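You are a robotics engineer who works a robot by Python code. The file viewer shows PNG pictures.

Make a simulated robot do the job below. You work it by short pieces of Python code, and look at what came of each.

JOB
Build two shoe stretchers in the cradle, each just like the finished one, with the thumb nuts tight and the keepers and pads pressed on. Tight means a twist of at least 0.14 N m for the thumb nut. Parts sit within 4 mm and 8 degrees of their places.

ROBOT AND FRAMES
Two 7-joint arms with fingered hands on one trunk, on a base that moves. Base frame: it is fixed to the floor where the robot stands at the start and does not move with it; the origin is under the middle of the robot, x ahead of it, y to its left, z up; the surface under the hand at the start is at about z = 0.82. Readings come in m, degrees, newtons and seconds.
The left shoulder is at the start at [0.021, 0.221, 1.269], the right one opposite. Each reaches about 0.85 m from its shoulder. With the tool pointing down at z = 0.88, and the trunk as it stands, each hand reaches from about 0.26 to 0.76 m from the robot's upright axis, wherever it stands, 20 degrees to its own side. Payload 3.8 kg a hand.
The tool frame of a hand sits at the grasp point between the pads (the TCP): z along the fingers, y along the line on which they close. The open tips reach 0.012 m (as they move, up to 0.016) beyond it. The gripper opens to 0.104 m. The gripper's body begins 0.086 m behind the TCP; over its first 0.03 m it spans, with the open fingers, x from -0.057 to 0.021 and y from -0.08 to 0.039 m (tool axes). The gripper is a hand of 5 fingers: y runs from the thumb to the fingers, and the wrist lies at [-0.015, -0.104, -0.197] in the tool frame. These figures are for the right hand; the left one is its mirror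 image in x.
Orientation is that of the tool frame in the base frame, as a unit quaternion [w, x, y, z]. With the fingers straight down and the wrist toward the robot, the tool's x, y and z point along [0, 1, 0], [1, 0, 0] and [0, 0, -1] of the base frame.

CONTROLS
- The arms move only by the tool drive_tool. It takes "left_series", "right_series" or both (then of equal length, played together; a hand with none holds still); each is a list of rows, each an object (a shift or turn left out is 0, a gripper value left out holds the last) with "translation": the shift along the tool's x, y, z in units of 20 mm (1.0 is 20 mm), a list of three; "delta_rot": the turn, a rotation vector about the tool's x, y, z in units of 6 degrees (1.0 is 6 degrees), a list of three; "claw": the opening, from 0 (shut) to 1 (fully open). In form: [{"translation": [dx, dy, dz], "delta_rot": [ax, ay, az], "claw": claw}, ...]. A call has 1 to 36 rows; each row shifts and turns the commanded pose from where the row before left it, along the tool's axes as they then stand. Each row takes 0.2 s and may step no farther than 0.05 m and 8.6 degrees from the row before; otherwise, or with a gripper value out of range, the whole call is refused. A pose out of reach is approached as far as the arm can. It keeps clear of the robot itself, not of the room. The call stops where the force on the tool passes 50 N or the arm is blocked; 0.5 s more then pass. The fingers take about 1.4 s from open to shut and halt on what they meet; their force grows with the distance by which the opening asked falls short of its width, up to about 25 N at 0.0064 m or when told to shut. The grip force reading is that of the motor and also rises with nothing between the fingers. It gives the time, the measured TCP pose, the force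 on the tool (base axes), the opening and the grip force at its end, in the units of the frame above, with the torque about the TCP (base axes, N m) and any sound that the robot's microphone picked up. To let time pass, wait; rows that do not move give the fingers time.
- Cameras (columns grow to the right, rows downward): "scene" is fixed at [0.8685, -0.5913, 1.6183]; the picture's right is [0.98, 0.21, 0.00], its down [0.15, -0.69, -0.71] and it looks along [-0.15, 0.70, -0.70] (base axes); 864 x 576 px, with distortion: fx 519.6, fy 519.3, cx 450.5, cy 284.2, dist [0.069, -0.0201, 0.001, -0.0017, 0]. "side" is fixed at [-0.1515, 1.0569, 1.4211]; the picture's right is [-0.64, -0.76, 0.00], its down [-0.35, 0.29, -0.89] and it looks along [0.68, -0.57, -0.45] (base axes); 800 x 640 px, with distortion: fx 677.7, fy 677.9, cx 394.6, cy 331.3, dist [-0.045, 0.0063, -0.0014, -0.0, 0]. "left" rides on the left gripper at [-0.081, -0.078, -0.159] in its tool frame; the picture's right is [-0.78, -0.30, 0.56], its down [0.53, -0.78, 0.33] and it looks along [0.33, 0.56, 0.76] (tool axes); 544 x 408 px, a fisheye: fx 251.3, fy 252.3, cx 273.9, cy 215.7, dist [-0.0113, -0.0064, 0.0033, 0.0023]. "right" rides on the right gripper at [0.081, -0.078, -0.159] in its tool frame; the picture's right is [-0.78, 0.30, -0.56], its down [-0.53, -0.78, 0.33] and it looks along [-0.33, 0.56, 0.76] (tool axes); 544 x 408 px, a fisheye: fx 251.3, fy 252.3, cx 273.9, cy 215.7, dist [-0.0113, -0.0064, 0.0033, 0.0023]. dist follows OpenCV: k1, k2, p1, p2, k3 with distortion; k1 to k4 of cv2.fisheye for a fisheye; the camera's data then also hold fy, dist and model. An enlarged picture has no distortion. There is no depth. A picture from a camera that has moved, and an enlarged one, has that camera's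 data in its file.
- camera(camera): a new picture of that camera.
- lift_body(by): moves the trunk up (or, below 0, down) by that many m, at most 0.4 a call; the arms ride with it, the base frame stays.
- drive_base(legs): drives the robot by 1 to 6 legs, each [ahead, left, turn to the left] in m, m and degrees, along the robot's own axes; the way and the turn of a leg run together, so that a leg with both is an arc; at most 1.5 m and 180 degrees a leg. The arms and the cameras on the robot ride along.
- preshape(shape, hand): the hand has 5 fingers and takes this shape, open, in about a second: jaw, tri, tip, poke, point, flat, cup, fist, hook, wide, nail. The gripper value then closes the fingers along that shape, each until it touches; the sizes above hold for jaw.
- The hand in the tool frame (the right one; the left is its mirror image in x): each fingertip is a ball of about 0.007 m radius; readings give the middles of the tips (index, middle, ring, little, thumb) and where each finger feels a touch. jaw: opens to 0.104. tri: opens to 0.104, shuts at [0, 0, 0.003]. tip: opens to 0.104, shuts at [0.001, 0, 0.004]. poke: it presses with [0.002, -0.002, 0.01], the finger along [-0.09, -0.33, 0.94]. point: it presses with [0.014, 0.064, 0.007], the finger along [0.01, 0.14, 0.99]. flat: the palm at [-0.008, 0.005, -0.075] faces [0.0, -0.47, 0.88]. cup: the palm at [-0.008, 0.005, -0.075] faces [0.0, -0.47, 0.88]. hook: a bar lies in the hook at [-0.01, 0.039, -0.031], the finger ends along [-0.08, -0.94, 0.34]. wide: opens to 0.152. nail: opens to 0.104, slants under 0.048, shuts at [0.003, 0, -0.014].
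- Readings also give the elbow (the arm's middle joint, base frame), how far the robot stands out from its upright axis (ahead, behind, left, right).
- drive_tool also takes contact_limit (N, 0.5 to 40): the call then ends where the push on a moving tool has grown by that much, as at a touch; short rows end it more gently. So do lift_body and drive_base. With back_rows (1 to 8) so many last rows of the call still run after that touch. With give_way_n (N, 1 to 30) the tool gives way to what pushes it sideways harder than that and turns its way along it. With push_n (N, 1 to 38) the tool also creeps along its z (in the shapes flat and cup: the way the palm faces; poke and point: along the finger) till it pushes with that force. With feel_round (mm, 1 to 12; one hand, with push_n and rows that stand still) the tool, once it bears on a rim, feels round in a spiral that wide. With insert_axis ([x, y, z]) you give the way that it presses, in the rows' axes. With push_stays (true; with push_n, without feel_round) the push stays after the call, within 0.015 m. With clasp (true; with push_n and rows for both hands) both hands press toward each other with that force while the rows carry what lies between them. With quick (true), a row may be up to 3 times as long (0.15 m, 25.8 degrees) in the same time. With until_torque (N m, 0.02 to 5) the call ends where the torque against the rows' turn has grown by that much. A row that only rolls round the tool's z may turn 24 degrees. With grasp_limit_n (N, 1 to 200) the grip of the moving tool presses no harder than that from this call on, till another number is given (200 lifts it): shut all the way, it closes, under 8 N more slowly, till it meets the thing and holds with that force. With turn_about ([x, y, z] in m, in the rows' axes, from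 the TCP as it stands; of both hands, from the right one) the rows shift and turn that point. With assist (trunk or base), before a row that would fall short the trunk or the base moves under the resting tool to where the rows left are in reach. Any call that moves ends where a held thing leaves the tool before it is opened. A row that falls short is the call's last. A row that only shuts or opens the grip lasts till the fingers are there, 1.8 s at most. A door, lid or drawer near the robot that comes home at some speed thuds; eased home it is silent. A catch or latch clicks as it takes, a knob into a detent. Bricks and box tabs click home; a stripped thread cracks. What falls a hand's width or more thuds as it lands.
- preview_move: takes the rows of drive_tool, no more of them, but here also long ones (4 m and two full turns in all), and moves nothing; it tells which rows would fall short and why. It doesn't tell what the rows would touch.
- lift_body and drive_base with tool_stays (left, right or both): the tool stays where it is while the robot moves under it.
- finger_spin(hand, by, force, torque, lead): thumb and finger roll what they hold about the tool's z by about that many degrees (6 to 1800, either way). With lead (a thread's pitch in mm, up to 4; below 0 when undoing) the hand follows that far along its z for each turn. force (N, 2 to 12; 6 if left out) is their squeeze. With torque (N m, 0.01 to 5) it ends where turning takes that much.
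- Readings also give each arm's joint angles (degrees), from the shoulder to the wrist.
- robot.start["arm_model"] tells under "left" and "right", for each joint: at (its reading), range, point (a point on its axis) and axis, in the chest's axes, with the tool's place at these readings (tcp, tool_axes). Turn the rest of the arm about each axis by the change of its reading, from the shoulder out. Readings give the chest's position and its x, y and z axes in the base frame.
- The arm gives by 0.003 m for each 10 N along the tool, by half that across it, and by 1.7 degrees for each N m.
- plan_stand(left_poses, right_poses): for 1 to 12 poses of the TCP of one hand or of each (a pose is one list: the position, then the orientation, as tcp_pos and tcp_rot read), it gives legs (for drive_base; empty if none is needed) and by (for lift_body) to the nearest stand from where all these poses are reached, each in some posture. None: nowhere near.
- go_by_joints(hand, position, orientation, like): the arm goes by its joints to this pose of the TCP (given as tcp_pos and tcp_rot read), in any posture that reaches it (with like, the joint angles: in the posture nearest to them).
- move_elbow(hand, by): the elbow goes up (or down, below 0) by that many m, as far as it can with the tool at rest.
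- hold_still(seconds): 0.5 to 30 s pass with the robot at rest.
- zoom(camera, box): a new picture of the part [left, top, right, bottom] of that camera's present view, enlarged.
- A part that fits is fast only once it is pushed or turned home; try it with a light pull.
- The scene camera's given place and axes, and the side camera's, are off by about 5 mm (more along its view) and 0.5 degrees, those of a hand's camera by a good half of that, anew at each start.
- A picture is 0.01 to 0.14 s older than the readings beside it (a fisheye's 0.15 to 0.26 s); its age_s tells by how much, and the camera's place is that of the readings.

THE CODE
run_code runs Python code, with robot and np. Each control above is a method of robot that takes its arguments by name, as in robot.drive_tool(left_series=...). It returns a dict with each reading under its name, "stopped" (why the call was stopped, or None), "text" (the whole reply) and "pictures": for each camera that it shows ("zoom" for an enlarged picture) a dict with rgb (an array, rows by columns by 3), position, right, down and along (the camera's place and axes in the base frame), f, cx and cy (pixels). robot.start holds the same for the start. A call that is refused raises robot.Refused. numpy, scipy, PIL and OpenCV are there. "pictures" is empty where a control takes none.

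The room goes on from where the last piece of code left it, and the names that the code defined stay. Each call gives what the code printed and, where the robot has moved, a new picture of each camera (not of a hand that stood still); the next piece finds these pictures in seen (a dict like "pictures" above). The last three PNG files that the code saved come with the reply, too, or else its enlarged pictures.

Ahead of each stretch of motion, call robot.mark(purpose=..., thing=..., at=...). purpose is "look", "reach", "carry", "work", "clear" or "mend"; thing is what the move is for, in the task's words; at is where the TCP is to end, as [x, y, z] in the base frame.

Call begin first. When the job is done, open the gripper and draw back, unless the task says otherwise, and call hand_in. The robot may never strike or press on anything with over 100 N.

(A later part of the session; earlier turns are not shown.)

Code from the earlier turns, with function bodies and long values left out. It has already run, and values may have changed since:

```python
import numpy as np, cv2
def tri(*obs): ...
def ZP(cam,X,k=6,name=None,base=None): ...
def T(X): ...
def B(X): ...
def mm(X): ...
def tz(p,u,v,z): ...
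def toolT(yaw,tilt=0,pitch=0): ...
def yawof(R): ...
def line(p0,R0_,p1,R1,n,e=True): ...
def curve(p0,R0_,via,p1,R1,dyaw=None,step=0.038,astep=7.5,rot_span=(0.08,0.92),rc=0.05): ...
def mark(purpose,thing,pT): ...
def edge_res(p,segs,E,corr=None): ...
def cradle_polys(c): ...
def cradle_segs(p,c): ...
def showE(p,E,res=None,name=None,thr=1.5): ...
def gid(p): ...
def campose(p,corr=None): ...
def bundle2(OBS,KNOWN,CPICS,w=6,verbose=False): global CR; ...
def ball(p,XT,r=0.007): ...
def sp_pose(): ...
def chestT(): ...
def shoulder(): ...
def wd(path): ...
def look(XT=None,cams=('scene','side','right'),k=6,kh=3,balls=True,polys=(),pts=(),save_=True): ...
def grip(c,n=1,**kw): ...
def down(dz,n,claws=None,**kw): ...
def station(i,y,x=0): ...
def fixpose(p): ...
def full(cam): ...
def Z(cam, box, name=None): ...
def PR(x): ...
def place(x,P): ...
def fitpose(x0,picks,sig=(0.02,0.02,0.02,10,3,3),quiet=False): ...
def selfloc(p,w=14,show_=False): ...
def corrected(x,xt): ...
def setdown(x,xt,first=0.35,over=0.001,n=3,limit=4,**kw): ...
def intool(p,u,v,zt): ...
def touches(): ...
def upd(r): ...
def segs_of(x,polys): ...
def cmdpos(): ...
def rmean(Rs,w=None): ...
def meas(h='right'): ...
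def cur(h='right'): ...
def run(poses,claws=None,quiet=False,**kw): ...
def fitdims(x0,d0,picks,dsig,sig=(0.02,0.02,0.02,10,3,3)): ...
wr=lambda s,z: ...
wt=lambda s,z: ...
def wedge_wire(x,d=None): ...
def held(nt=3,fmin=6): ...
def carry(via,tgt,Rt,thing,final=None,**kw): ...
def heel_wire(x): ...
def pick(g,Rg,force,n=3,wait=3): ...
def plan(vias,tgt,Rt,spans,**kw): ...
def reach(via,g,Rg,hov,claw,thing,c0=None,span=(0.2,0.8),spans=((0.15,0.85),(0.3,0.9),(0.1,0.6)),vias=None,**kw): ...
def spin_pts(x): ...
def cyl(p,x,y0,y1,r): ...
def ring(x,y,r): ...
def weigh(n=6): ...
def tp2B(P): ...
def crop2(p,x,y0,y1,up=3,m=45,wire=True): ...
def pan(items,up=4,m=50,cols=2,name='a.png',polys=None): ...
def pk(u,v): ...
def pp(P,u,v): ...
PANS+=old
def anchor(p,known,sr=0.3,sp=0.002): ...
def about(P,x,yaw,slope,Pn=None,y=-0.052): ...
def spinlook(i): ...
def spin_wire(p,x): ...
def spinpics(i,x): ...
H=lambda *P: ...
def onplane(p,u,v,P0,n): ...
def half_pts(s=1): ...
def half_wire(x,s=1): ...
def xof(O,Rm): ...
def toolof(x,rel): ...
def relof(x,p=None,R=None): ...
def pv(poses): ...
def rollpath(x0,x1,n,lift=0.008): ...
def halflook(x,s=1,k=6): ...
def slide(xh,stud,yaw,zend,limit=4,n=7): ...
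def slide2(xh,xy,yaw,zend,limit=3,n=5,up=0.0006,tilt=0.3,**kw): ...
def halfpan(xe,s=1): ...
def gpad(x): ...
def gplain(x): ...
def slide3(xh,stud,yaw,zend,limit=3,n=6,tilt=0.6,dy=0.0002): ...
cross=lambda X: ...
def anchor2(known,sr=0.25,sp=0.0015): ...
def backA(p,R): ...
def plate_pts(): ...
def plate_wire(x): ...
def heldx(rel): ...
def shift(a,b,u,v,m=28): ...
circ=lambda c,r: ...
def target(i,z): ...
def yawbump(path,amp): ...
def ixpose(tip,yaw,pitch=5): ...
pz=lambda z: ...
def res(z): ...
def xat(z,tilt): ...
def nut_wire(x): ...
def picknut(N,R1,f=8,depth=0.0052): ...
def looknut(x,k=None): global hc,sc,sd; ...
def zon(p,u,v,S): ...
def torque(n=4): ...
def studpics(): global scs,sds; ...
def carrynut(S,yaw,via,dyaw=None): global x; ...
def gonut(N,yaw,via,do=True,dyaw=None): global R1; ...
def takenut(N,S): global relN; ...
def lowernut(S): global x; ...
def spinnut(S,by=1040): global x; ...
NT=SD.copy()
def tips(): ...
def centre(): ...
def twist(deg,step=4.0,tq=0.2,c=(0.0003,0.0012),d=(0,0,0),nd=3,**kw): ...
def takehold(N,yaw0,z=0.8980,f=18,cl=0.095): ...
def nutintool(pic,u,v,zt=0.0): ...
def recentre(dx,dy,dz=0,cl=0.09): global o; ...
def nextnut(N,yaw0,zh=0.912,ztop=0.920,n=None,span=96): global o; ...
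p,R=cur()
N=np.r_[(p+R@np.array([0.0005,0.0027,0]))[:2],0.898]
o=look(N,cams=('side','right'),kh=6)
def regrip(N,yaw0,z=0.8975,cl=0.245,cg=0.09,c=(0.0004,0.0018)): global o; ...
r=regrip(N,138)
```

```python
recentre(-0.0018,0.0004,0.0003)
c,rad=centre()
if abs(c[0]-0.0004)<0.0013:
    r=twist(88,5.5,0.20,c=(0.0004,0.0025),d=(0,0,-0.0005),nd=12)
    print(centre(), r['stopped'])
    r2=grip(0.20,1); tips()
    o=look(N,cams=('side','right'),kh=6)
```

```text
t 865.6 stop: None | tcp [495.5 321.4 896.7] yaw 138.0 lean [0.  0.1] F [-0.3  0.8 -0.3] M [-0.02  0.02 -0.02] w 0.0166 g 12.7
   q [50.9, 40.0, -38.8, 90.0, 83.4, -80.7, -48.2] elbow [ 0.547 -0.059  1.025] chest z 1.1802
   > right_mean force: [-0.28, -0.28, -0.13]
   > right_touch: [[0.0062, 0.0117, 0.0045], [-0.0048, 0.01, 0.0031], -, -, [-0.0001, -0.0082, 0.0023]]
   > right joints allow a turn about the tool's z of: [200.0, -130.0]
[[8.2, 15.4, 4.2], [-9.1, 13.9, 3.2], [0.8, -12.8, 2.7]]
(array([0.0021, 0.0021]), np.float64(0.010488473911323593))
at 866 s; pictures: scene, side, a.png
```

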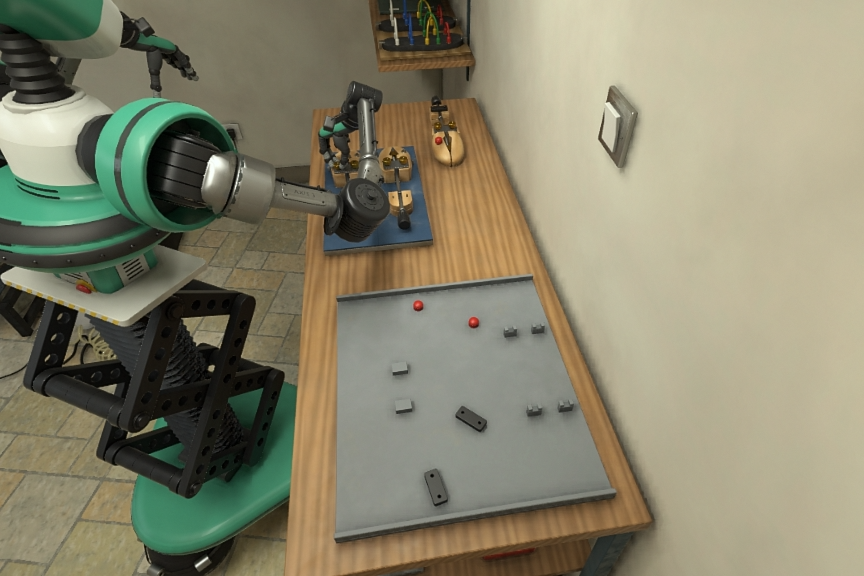

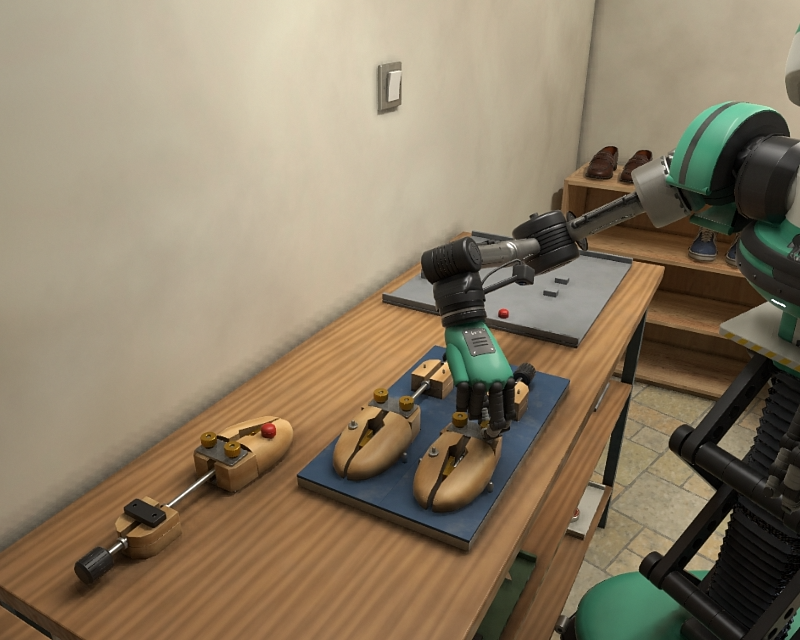

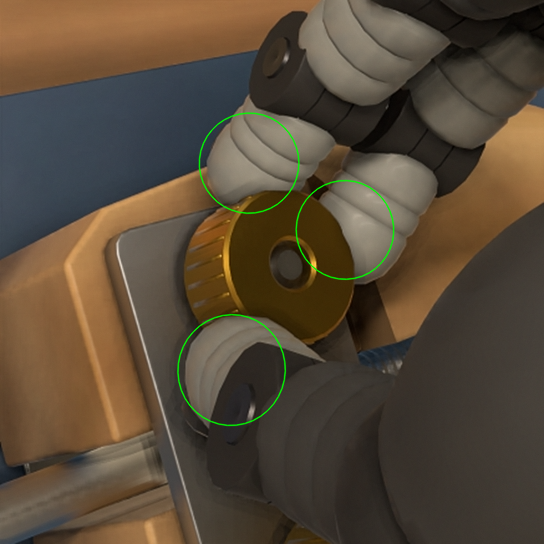

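```python
v=nutintool(o['right'],293,262); print(mm(v))
if abs(v[0]+0.0016)<0.0013:
    r=twist(88,5.5,0.20,c=(0.0005,0.0022),d=(0,0,-0.0003),nd=12)
    print(centre(), r['stopped'])
    r2=grip(0.20,1); tips()
    o=look(N,cams=('side','right'),kh=6)
```

```text
[-1.7  5.1 -0. ]
t 870.5 stop: stopped in row 13 (right hand): the torque grew by the amount asked; the commanded pose is now the measured one | tcp [492.2 321.8 896.5] yaw 74.2 lean [-0.3  0.1] F [-2.  -0.3 -0.8] M [0.01 0.03 0.16] w 0.0141 g 17.9
   q [39.7, 42.7, -38.0, 114.4, 37.6, -76.9, 30.2] elbow [ 0.537 -0.096  0.999] chest z 1.1802
   > right_touch: [[0.0059, 0.0112, 0.0032], [-0.007, 0.0097, 0.0028], -, -, [0.0007, -0.0076, 0.0012]]
   > right joints allow a turn about the tool's z of: [60.0, -190.0]
   > stopped in row 13 (right hand): the torque grew by the amount asked; the commanded pose is now the measured one
[[8.9, 14.4, 3.0], [-9.9, 13.9, 3.0], [0.8, -12.8, 2.7]]
(array([0.0004, 0.0026]), np.float64(0.010218447165249769)) stopped in row 13 (right hand): the torque grew by the amount asked; the commanded pose is now the measured one
t 871.6 stop: None | tcp [492.3 321.8 896.5] yaw 74.2 lean [-0.3  0.1] F [ 0.8  0.4 -0.8] M [ 0.    0.03 -0.04] w 0.0205 g 0.0
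   q [39.8, 42.6, -38.0, 114.3, 37.4, -77.1, 30.5] elbow [ 0.537 -0.096  0.999] chest z 1.1802
   > right_mean force: [-1.17, -0.27, 0.24]
   > right joints allow a turn about the tool's z of: [60.0, -190.0]
[[8.3, 16.8, 4.4], [-8.3, 15.6, 4.4], [0.7, -16.5, 2.5]]
at 872 s; pictures: scene, right, side, a.png, b.png
```

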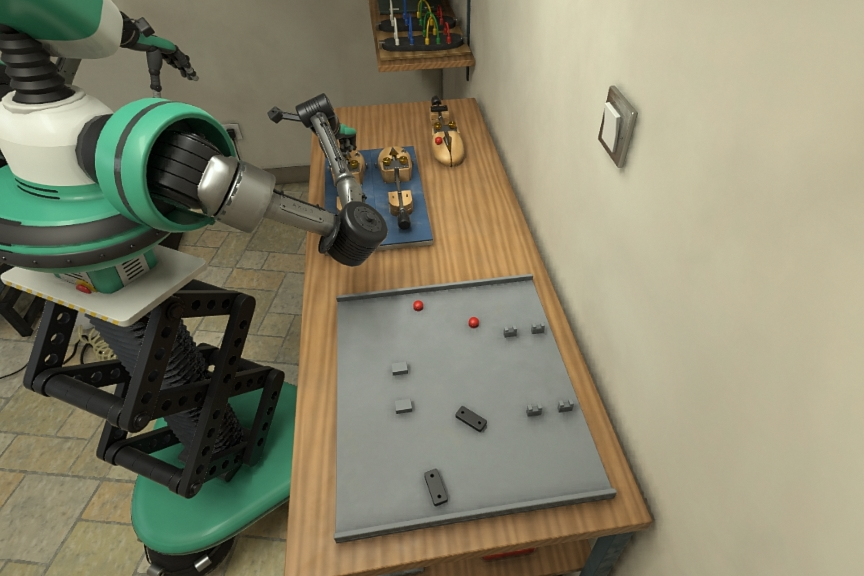

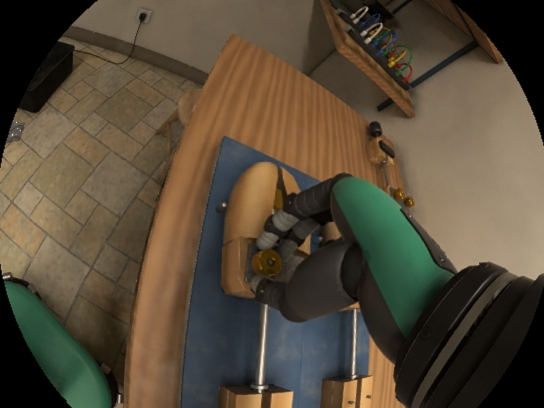

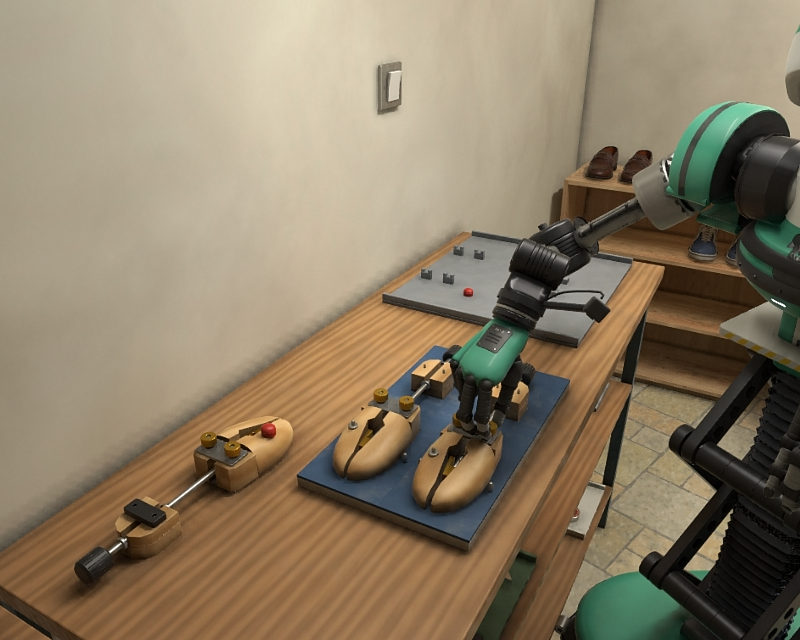

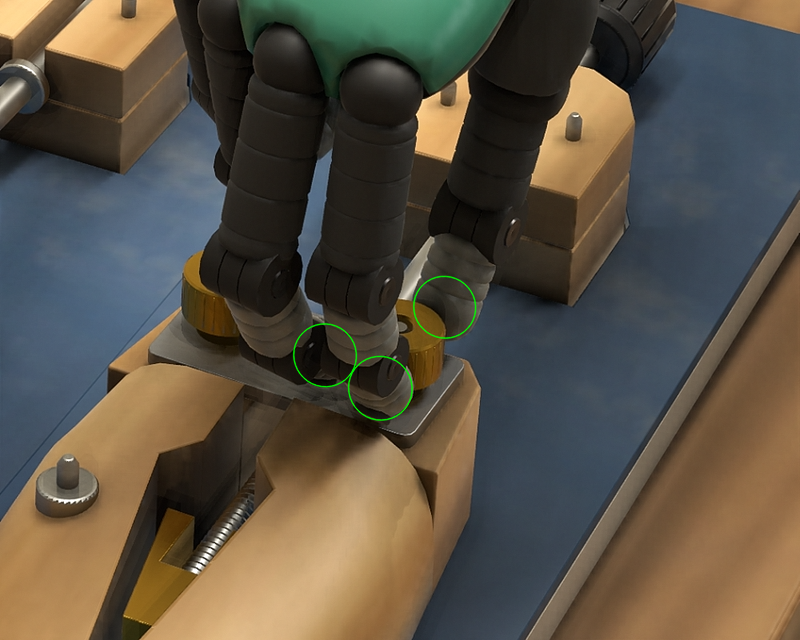

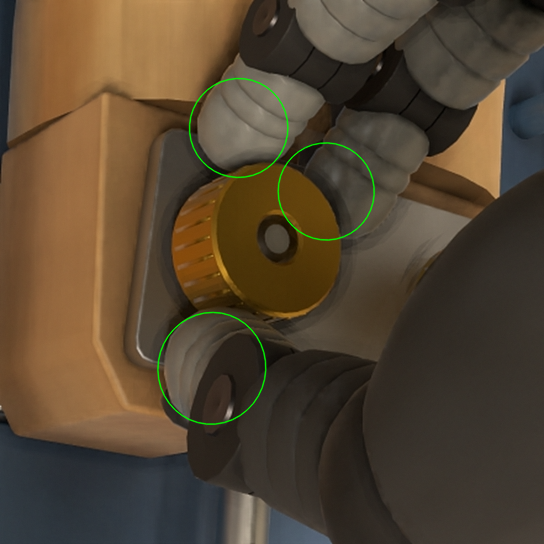

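```python
sd=ZP('side',B(NT[2])); sc=ZP('scene',B(NT[2]))
N=np.array([0.6177,0.3225,0.898])
nextnut(N,132,n=11,span=60)
```

```text
preview(22): every row is in reach
t 874.7 stop: None | tcp [618.2 321.7 912. ] yaw 132.0 lean [-0.  0.] F [ 0.5 -0.5 -0.2] M [ 0.02 -0.02 -0.01] w 0.0293 g 0.0
   q [58.7, 39.0, -33.9, 67.6, 84.6, -86.2, -61.3] elbow [ 0.556 -0.037  1.052] chest z 1.1802
   > right_mean force: [-0.16, 0.1, -0.52]
   > right joints allow a turn about the tool's z of: [220.0, -40.0]
at 875 s; pictures: scene, right, side, a.png, b.png
```

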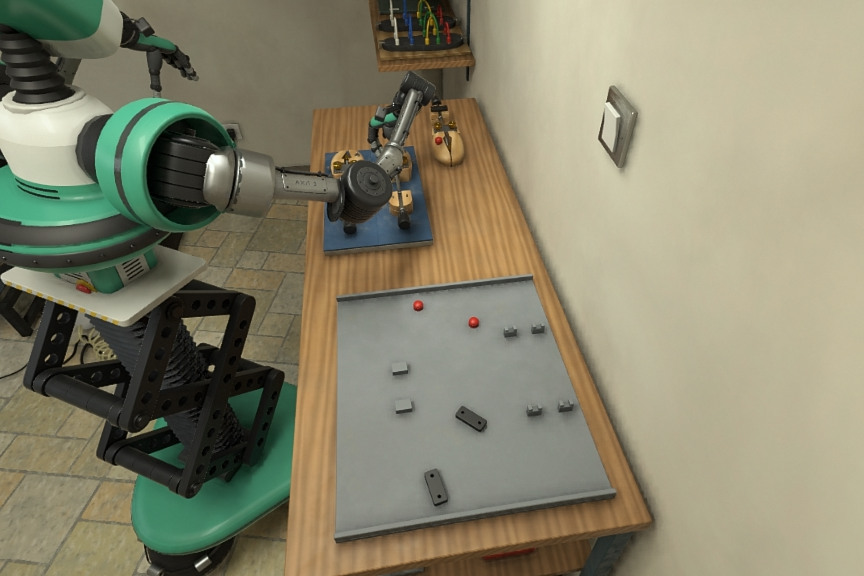

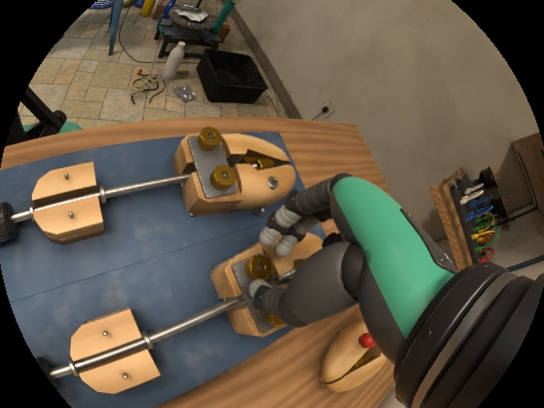

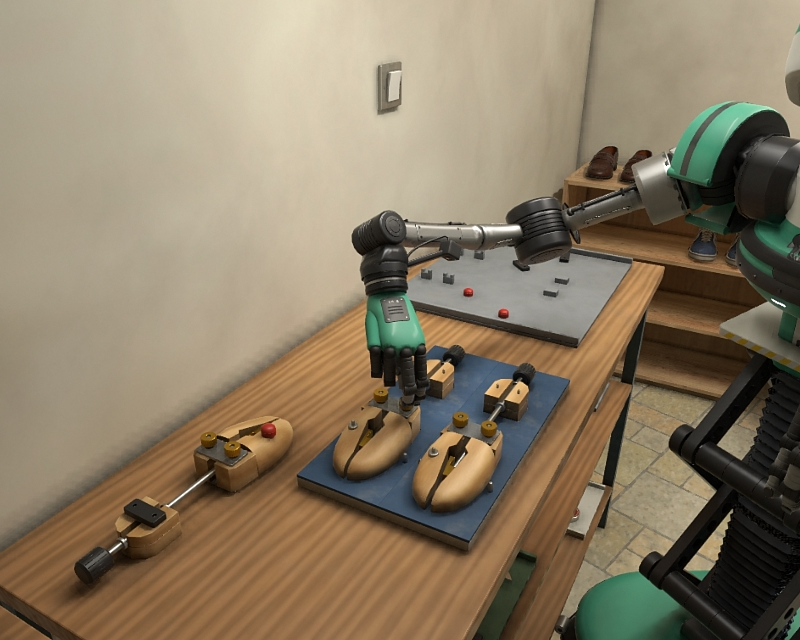

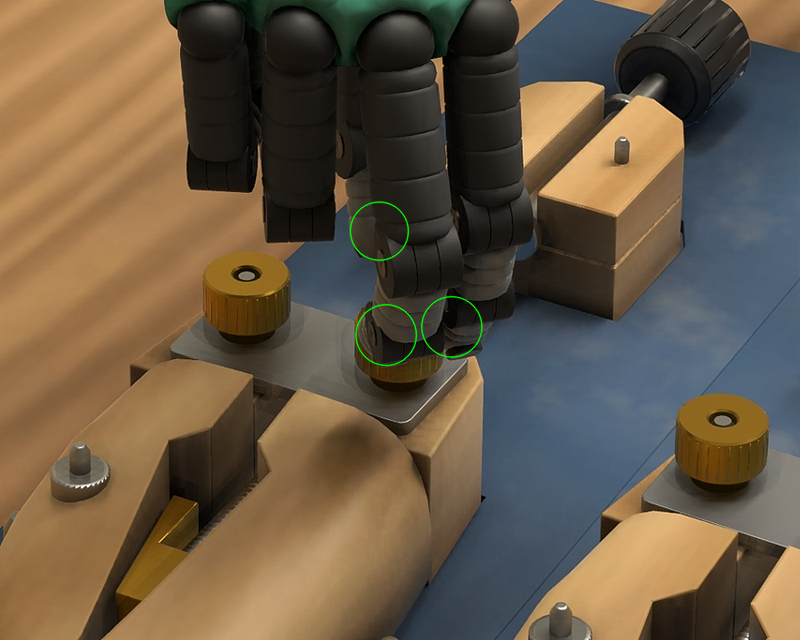

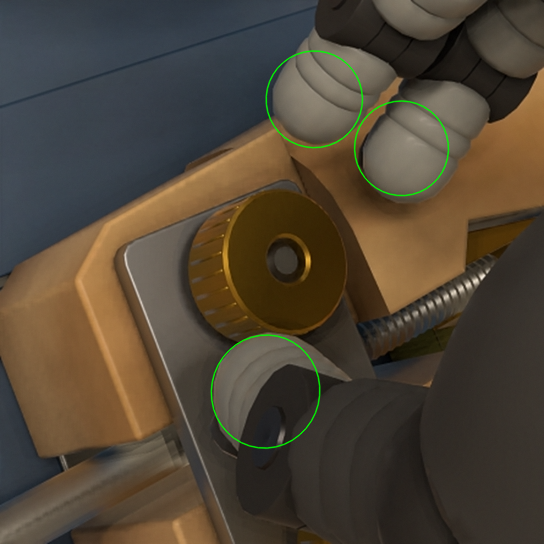

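```python
p,R=cur(); v=nutintool(o['right'],289,259,p[2]-0.8976); e=v[:2]-[-0.0016,0.0030]; print(mm(v),mm(e))
assert np.abs(e).max()<0.004
R1=toolT(132); p1=p+R@np.r_[e,0]; p1[2]=0.8980
r=run(line(p,R,p1+[0,0,0.001],R1,4),[0.265,0.265,0.22,0.22],contact_limit=4)
if not r['stopped']:
    r=run([(p1,R1)]*3,[0.09]*3,grasp_limit_n=18); tips(); print(centre())
o=look(N,cams=('right',),kh=6)
```

```text
[-3.1  1.3 14.4] [-1.5 -1.7]
t 876.0 stop: None | tcp [620.4 321.  898.7] yaw 132.0 lean [-0.  0.] F [0.4 1.1 0.8] M [ 0.02  0.02 -0.01] w 0.0223 g 0.0
   q [57.9, 38.6, -34.0, 66.3, 84.3, -85.2, -62.7] elbow [ 0.555 -0.038  1.05 ] chest z 1.1802
   > right joints allow a turn about the tool's z of: [210.0, -40.0]
t 877.3 stop: None | tcp [620.7 321.3 898. ] yaw 132.0 lean [-0.  0.] F [ 0.7  0.2 -0.4] M [-0.02  0.03 -0.01] w 0.0136 g 12.7
   q [58.1, 38.4, -34.1, 66.0, 84.2, -85.1, -62.8] elbow [ 0.553 -0.038  1.048] chest z 1.1802
   > right_mean force: [-0.12, 0.22, 0.27]
   > right_touch: [[0.008, 0.0106, 0.0042], [-0.0046, 0.0105, 0.0033], -, -, [0.0009, -0.0079, 0.002]]
   > right joints allow a turn about the tool's z of: [210.0, -40.0]
[[9.2, 15.3, 4.6], [-9.7, 13.5, 3.2], [0.1, -12.3, 2.2]]
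(array([0.0018, 0.0024]), np.float64(0.01031683455224956))
at 877 s; pictures: scene, right, side, a.png
```

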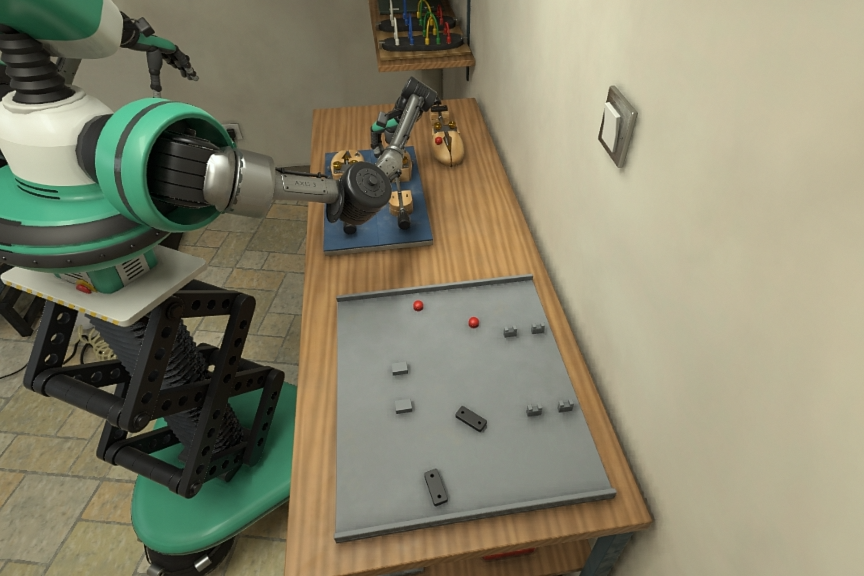

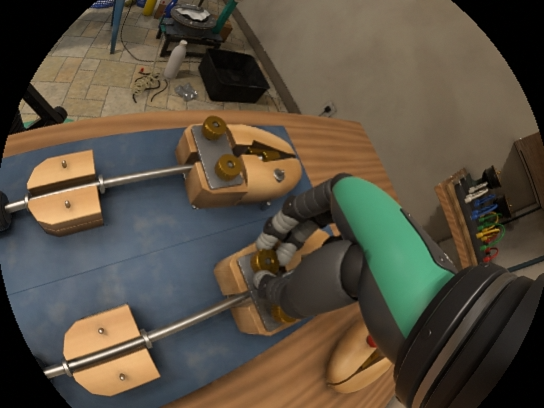

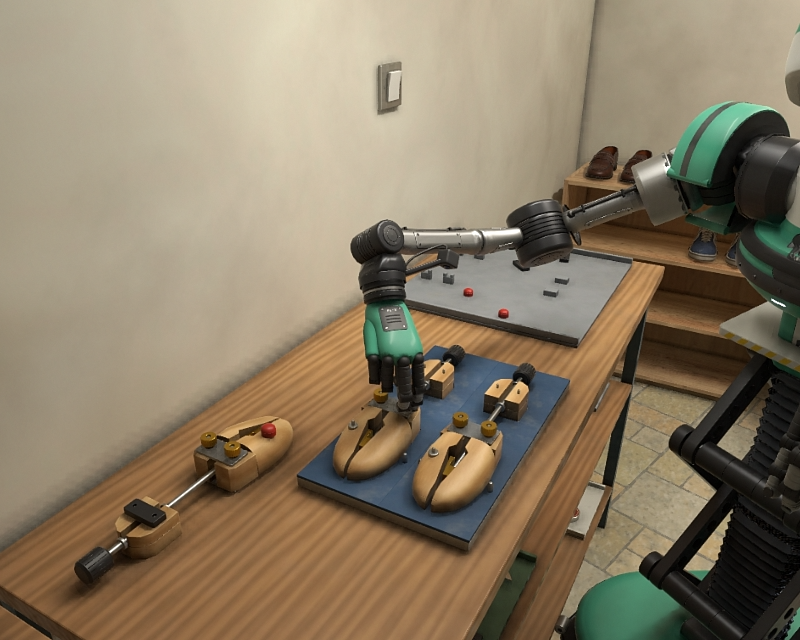

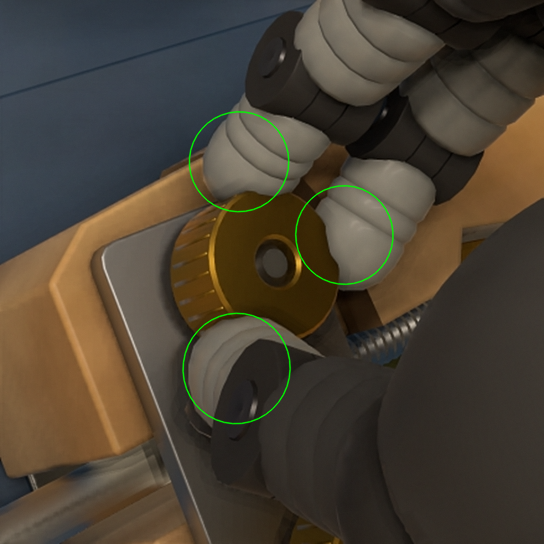

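```python
print(mm(nutintool(o['right'],278,262)))
recentre(0.0014,0.0004,0.0002)
mark('work','thumb nut',cur()[0])
r=twist(48,4,0.20,c=(0.0005,0.002),d=(0,0,-0.0004),nd=12)
print(centre(), r['stopped'])
r2=grip(0.195,1); tips()
o=look(N,cams=('side','right'),kh=6)
```

```text
[1.1 4.4 0. ]
t 879.9 stop: None | tcp [619.6 320.9 897.7] yaw 132.0 lean [-0.   0.1] F [ 0.5  1.6 -0.7] M [0.02 0.02 0.03] w 0.0165 g 14.9
   q [57.8, 38.5, -34.0, 66.4, 84.2, -85.0, -62.6] elbow [ 0.557 -0.039  1.048] chest z 1.1802
   > right_mean force: [0.1, 1.09, 0.05]
   > right_touch: [[0.0072, 0.0112, 0.0038], [-0.0048, 0.0115, 0.0044], -, -, [0.0014, -0.0086, 0.0022]]
   > right joints allow a turn about the tool's z of: [210.0, -40.0]
[[9.2, 15.3, 4.6], [-8.4, 13.0, 3.2], [-0.8, -13.1, 1.9]]
(array([0.001 , 0.0023]), np.float64(0.010882918103055033))
t 882.9 stop: stopped in row 10 (right hand): the torque grew by the amount asked; the commanded pose is now the measured one | tcp [617.3 320.4 897.2] yaw 96.4 lean [-0.5  0.3] F [-0.7  0.7  0. ] M [ 0.06 -0.01  0.2 ] w 0.0133 g 15.1
   q [46.5, 47.1, -32.3, 88.5, 68.8, -67.7, -18.1] elbow [ 0.56  -0.094  1.031] chest z 1.1818
   > right_touch: [[0.0067, 0.0101, 0.0042], [-0.0065, 0.0113, 0.0027], -, -, [-0.001, -0.0081, 0.0013]]
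   > right joints allow a turn about the tool's z of: [110.0, -80.0]
   > stopped in row 10 (right hand): the torque grew by the amount asked; the commanded pose is now the measured one
[[9.4, 13.3, 4.1], [-8.3, 14.8, 2.7], [-2.9, -12.1, 2.0]]
(array([-0.0006,  0.0025]), np.float64(0.01058550687862977)) stopped in row 10 (right hand): the torque grew by the amount asked; the commanded pose is now the measured one
t 884.0 stop: None | tcp [617.3 320.4 897.1] yaw 96.3 lean [-0.5  0.3] F [-0.7 -0.2 -0.1] M [-0.03 -0.01  0.01] w 0.0177 g 0.1
   q [46.4, 47.1, -32.3, 88.6, 68.6, -67.6, -17.7] elbow [ 0.557 -0.094  1.035] chest z 1.1817
   > right_mean force: [-1.05, -0.38, 0.15]
   > right joints allow a turn about the tool's z of: [110.0, -80.0]
[[10.0, 15.6, 3.4], [-7.5, 18.1, 4.9], [-2.8, -15.4, 2.6]]
at 884 s; pictures: scene, right, side, a.png, b.png
```

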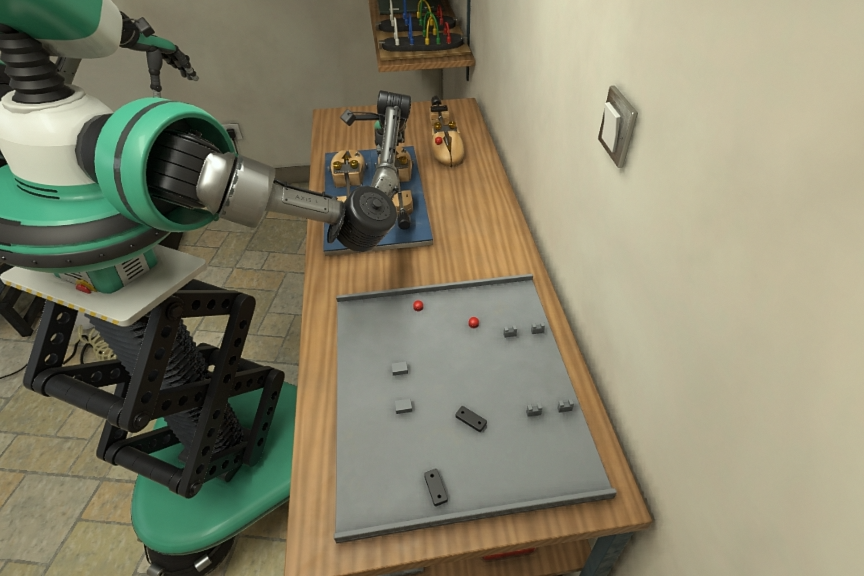

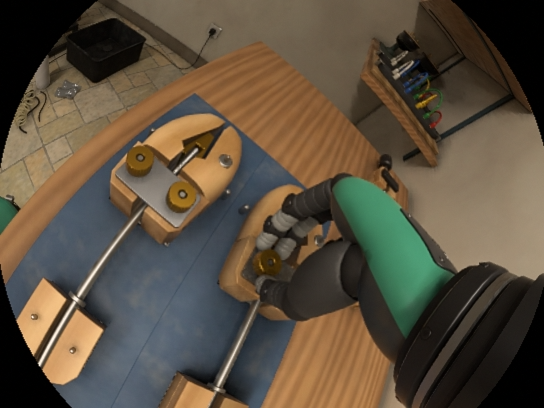

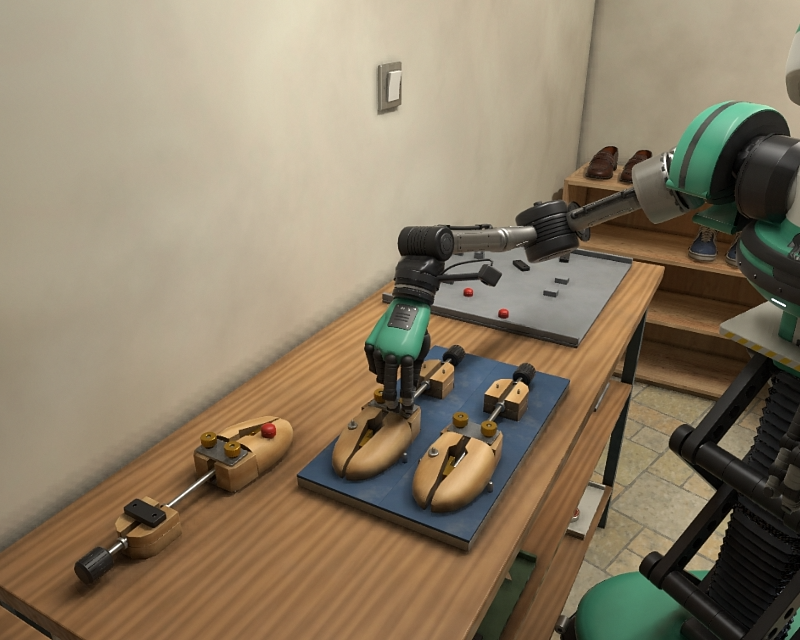

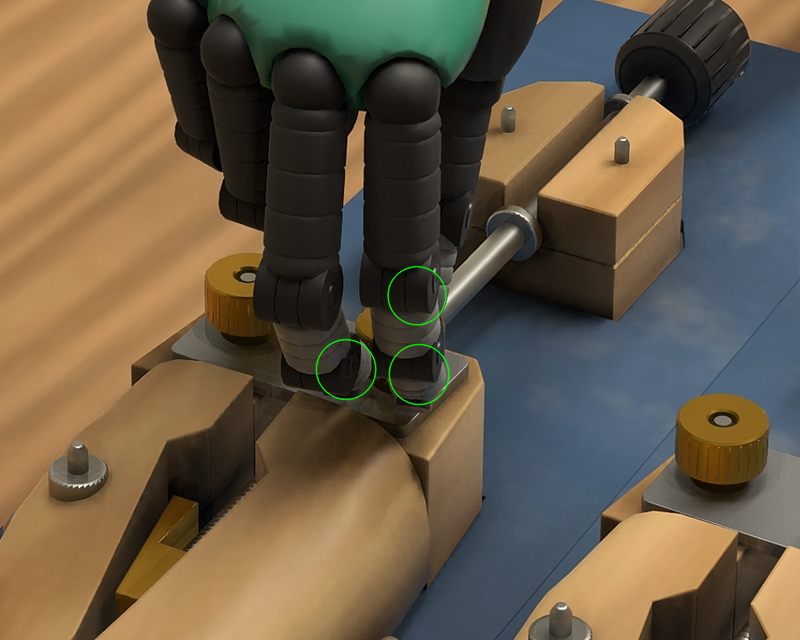

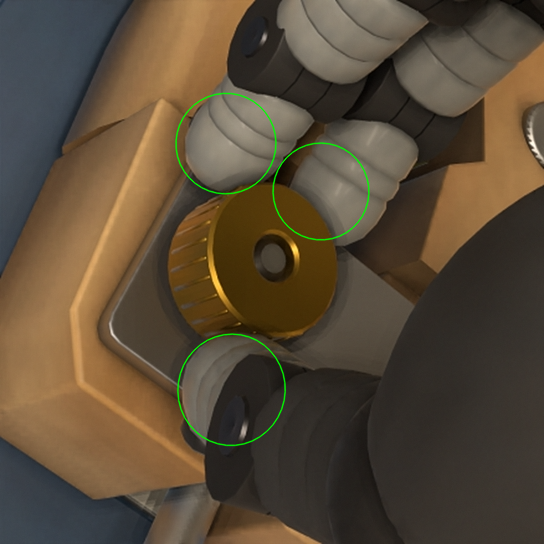

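```python
KP=np.array([[0.7024,-0.415,0.837],[0.628,-0.520,0.837]])
ksc=[ZP('scene',B(k)) for k in KP]; ksd=[ZP('side',B(k)) for k in KP]
pan([(ksc[0],KP[0]),(ksd[0],KP[0]),(ksc[1],KP[1]),(ksd[1],KP[1])],up=3,m=150,cols=2,name='a.png'); PK=list(PANS)
M=np.array([0.797,0.645,0.86])
m1=ZP('side',B(M),6,name='b.png'); m2=ZP('scene',B(M),6,name='c.png')
```

```text
at 884 s; pictures: a.png, b.png, c.png
```

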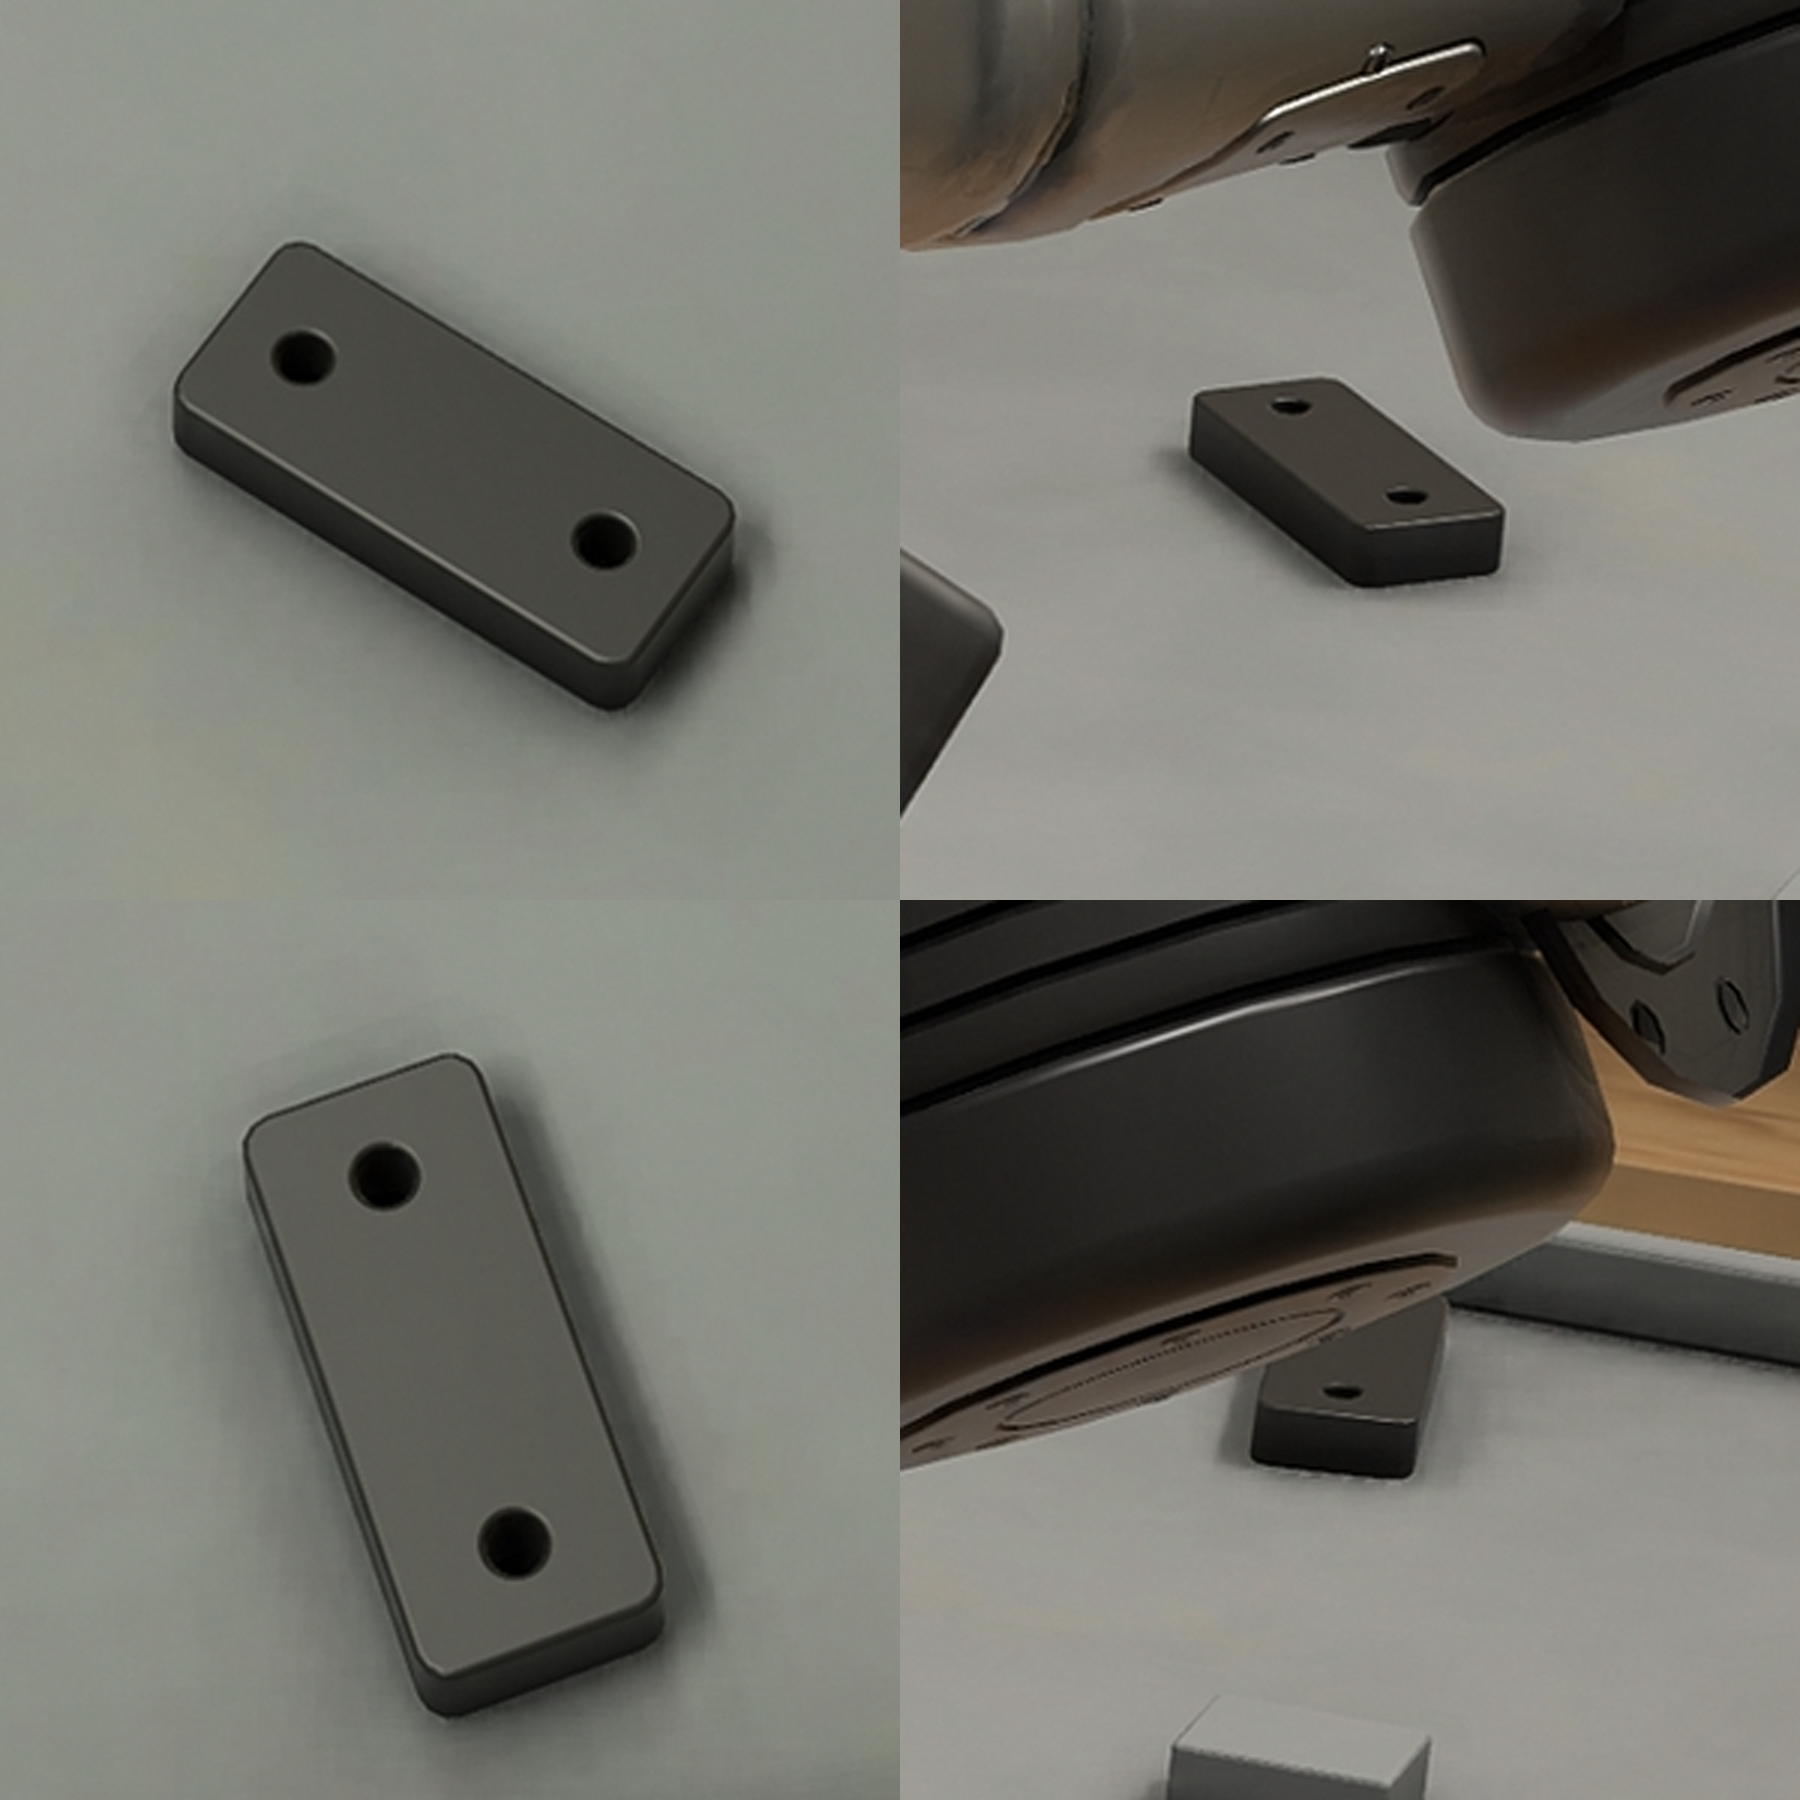

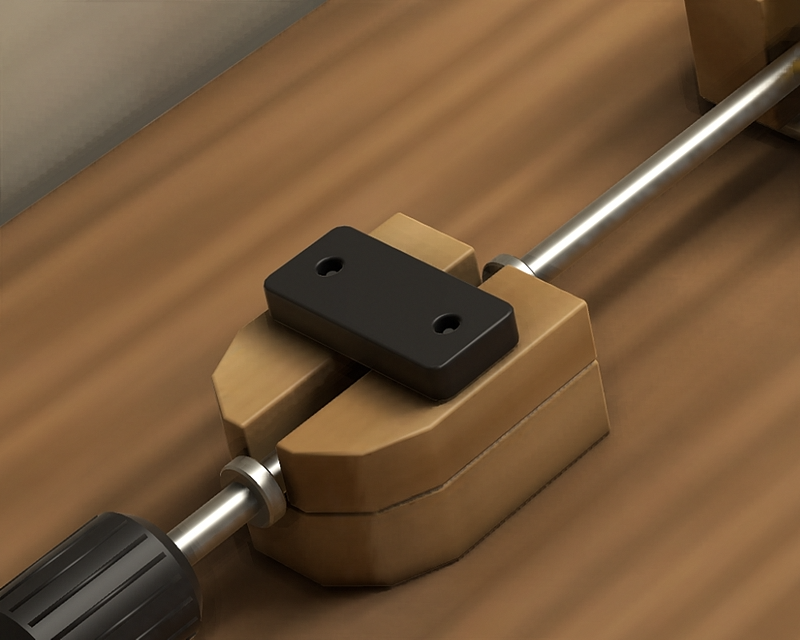

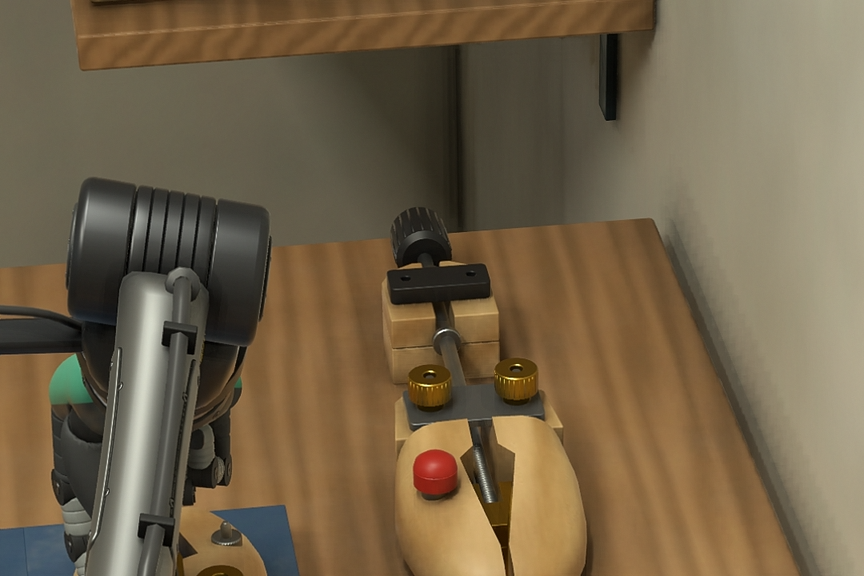

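```python
PANS[:]=PK
a=tri(pk(303,356),pk(1406,495)); b=tri(pk(605,540),pk(1291,405)); c=tri(pk(384,1176),pk(1342,1391))
for h in (a,b,c): print(mm(T(h[0])),h[1])
zt=np.mean([a[0][2],b[0][2],c[0][2]])
def kz(u,v,z=zt): return tz(*pk(u,v),z)
H0=[kz(303,356),kz(605,540)]; H1=[kz(384,1176),kz(515,1543)]
KX=[]
for H in (H0,H1):
    d=H[1]-H[0]; cen=(H[0]+H[1])/2; ang=np.degrees(np.arctan2(d[1],d[0])); print(mm(cen),ang,np.linalg.norm(d)*1000); KX.append(np.r_[cen,ang])
def loc(X,K):
    a=np.radians(K[3]); d=X-K[:3]; return np.array([d[0]*np.cos(a)+d[1]*np.sin(a),-d[0]*np.sin(a)+d[1]*np.cos(a)])*1000
for uv in [(350,1085),(540,1240),(660,1570),(550,1637),(330,1395),(248,1160)]: print(uv,np.round(loc(kz(*uv),KX[1]),1))
for uv in [(230,315),(520,367),(680,595),(400,535)]: print(uv,np.round(loc(kz(*uv),KX[0]),1))
```

```text
[ 690.5 -402.8  837.2] [0.21, 0.21]
[ 714.9 -426.6  837.2] [0.12, 0.12]
[ 624.6 -503.7  837.2] [0.22, 0.22]
[ 702.6 -414.7  837.2] -44.09088269362341 34.09548975060771
[ 627.7 -520.5  837.2] -78.74151299673369 34.02604730422177
(350, 1085) [-25.8  -0.1]
(540, 1240) [-7.  10.7]
(660, 1570) [23.4 10.6]
(550, 1637) [25.5  0.1]
(330, 1395) [ -0.4 -10.5]
(248, 1160) [-22.5 -10.6]
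(230, 315) [-25.2  -0.3]
(520, 367) [ 0.5 10.8]
(680, 595) [25.9 -0.8]
(400, 535) [  1.1 -10.5]
at 884 s; pictures: none, as the robot has not moved
```

```python
NP=np.array([0.003,0,-0.0065])
def keep_wire(x,L=0.0255,W=0.0107,Hh=0.0092):
    # x: top centre, rotation as in place()
    P=[np.array([[L,W,z],[-L,W,z],[-L,-W,z],[L,-W,z],[L,W,z]]) for z in (0,-Hh)]
    a=np.linspace(0,2*np.pi,25)
    P+=[np.c_[s*0.017+0.003*np.cos(a),0.003*np.sin(a),0*a] for s in (-1,1)]
    return [place(x,q) for q in P]
print(PR(np.array([0,0,0,30,0,0])))
p,R=cur(); K=KX[0]; R1=toolT(K[3]+90); p1=np.r_[K[:2],0.828]-R1@NP; ph=p1+[0,0,0.016]
q=p+[0.004,-0.006,0.032]
path=curve(q,R,[[0.66,0.22,0.95],[0.70,-0.05,0.95],[ph[0]+0.003,ph[1]+0.03,0.885]],ph,R1,step=0.045,rc=0.09)
print(pv([(p+[0,0,0.01],R),(q,R)]+path+[(p1,R1)]),len(path),min(wd(path)),max(wd(path)))
```

```text
[[ 0.866 -0.5    0.   ]
 [ 0.5    0.866  0.   ]
 [ 0.     0.     1.   ]]
preview(26): every row is in reach
True 22 0.38 0.53
at 884 s; pictures: scene, side
```

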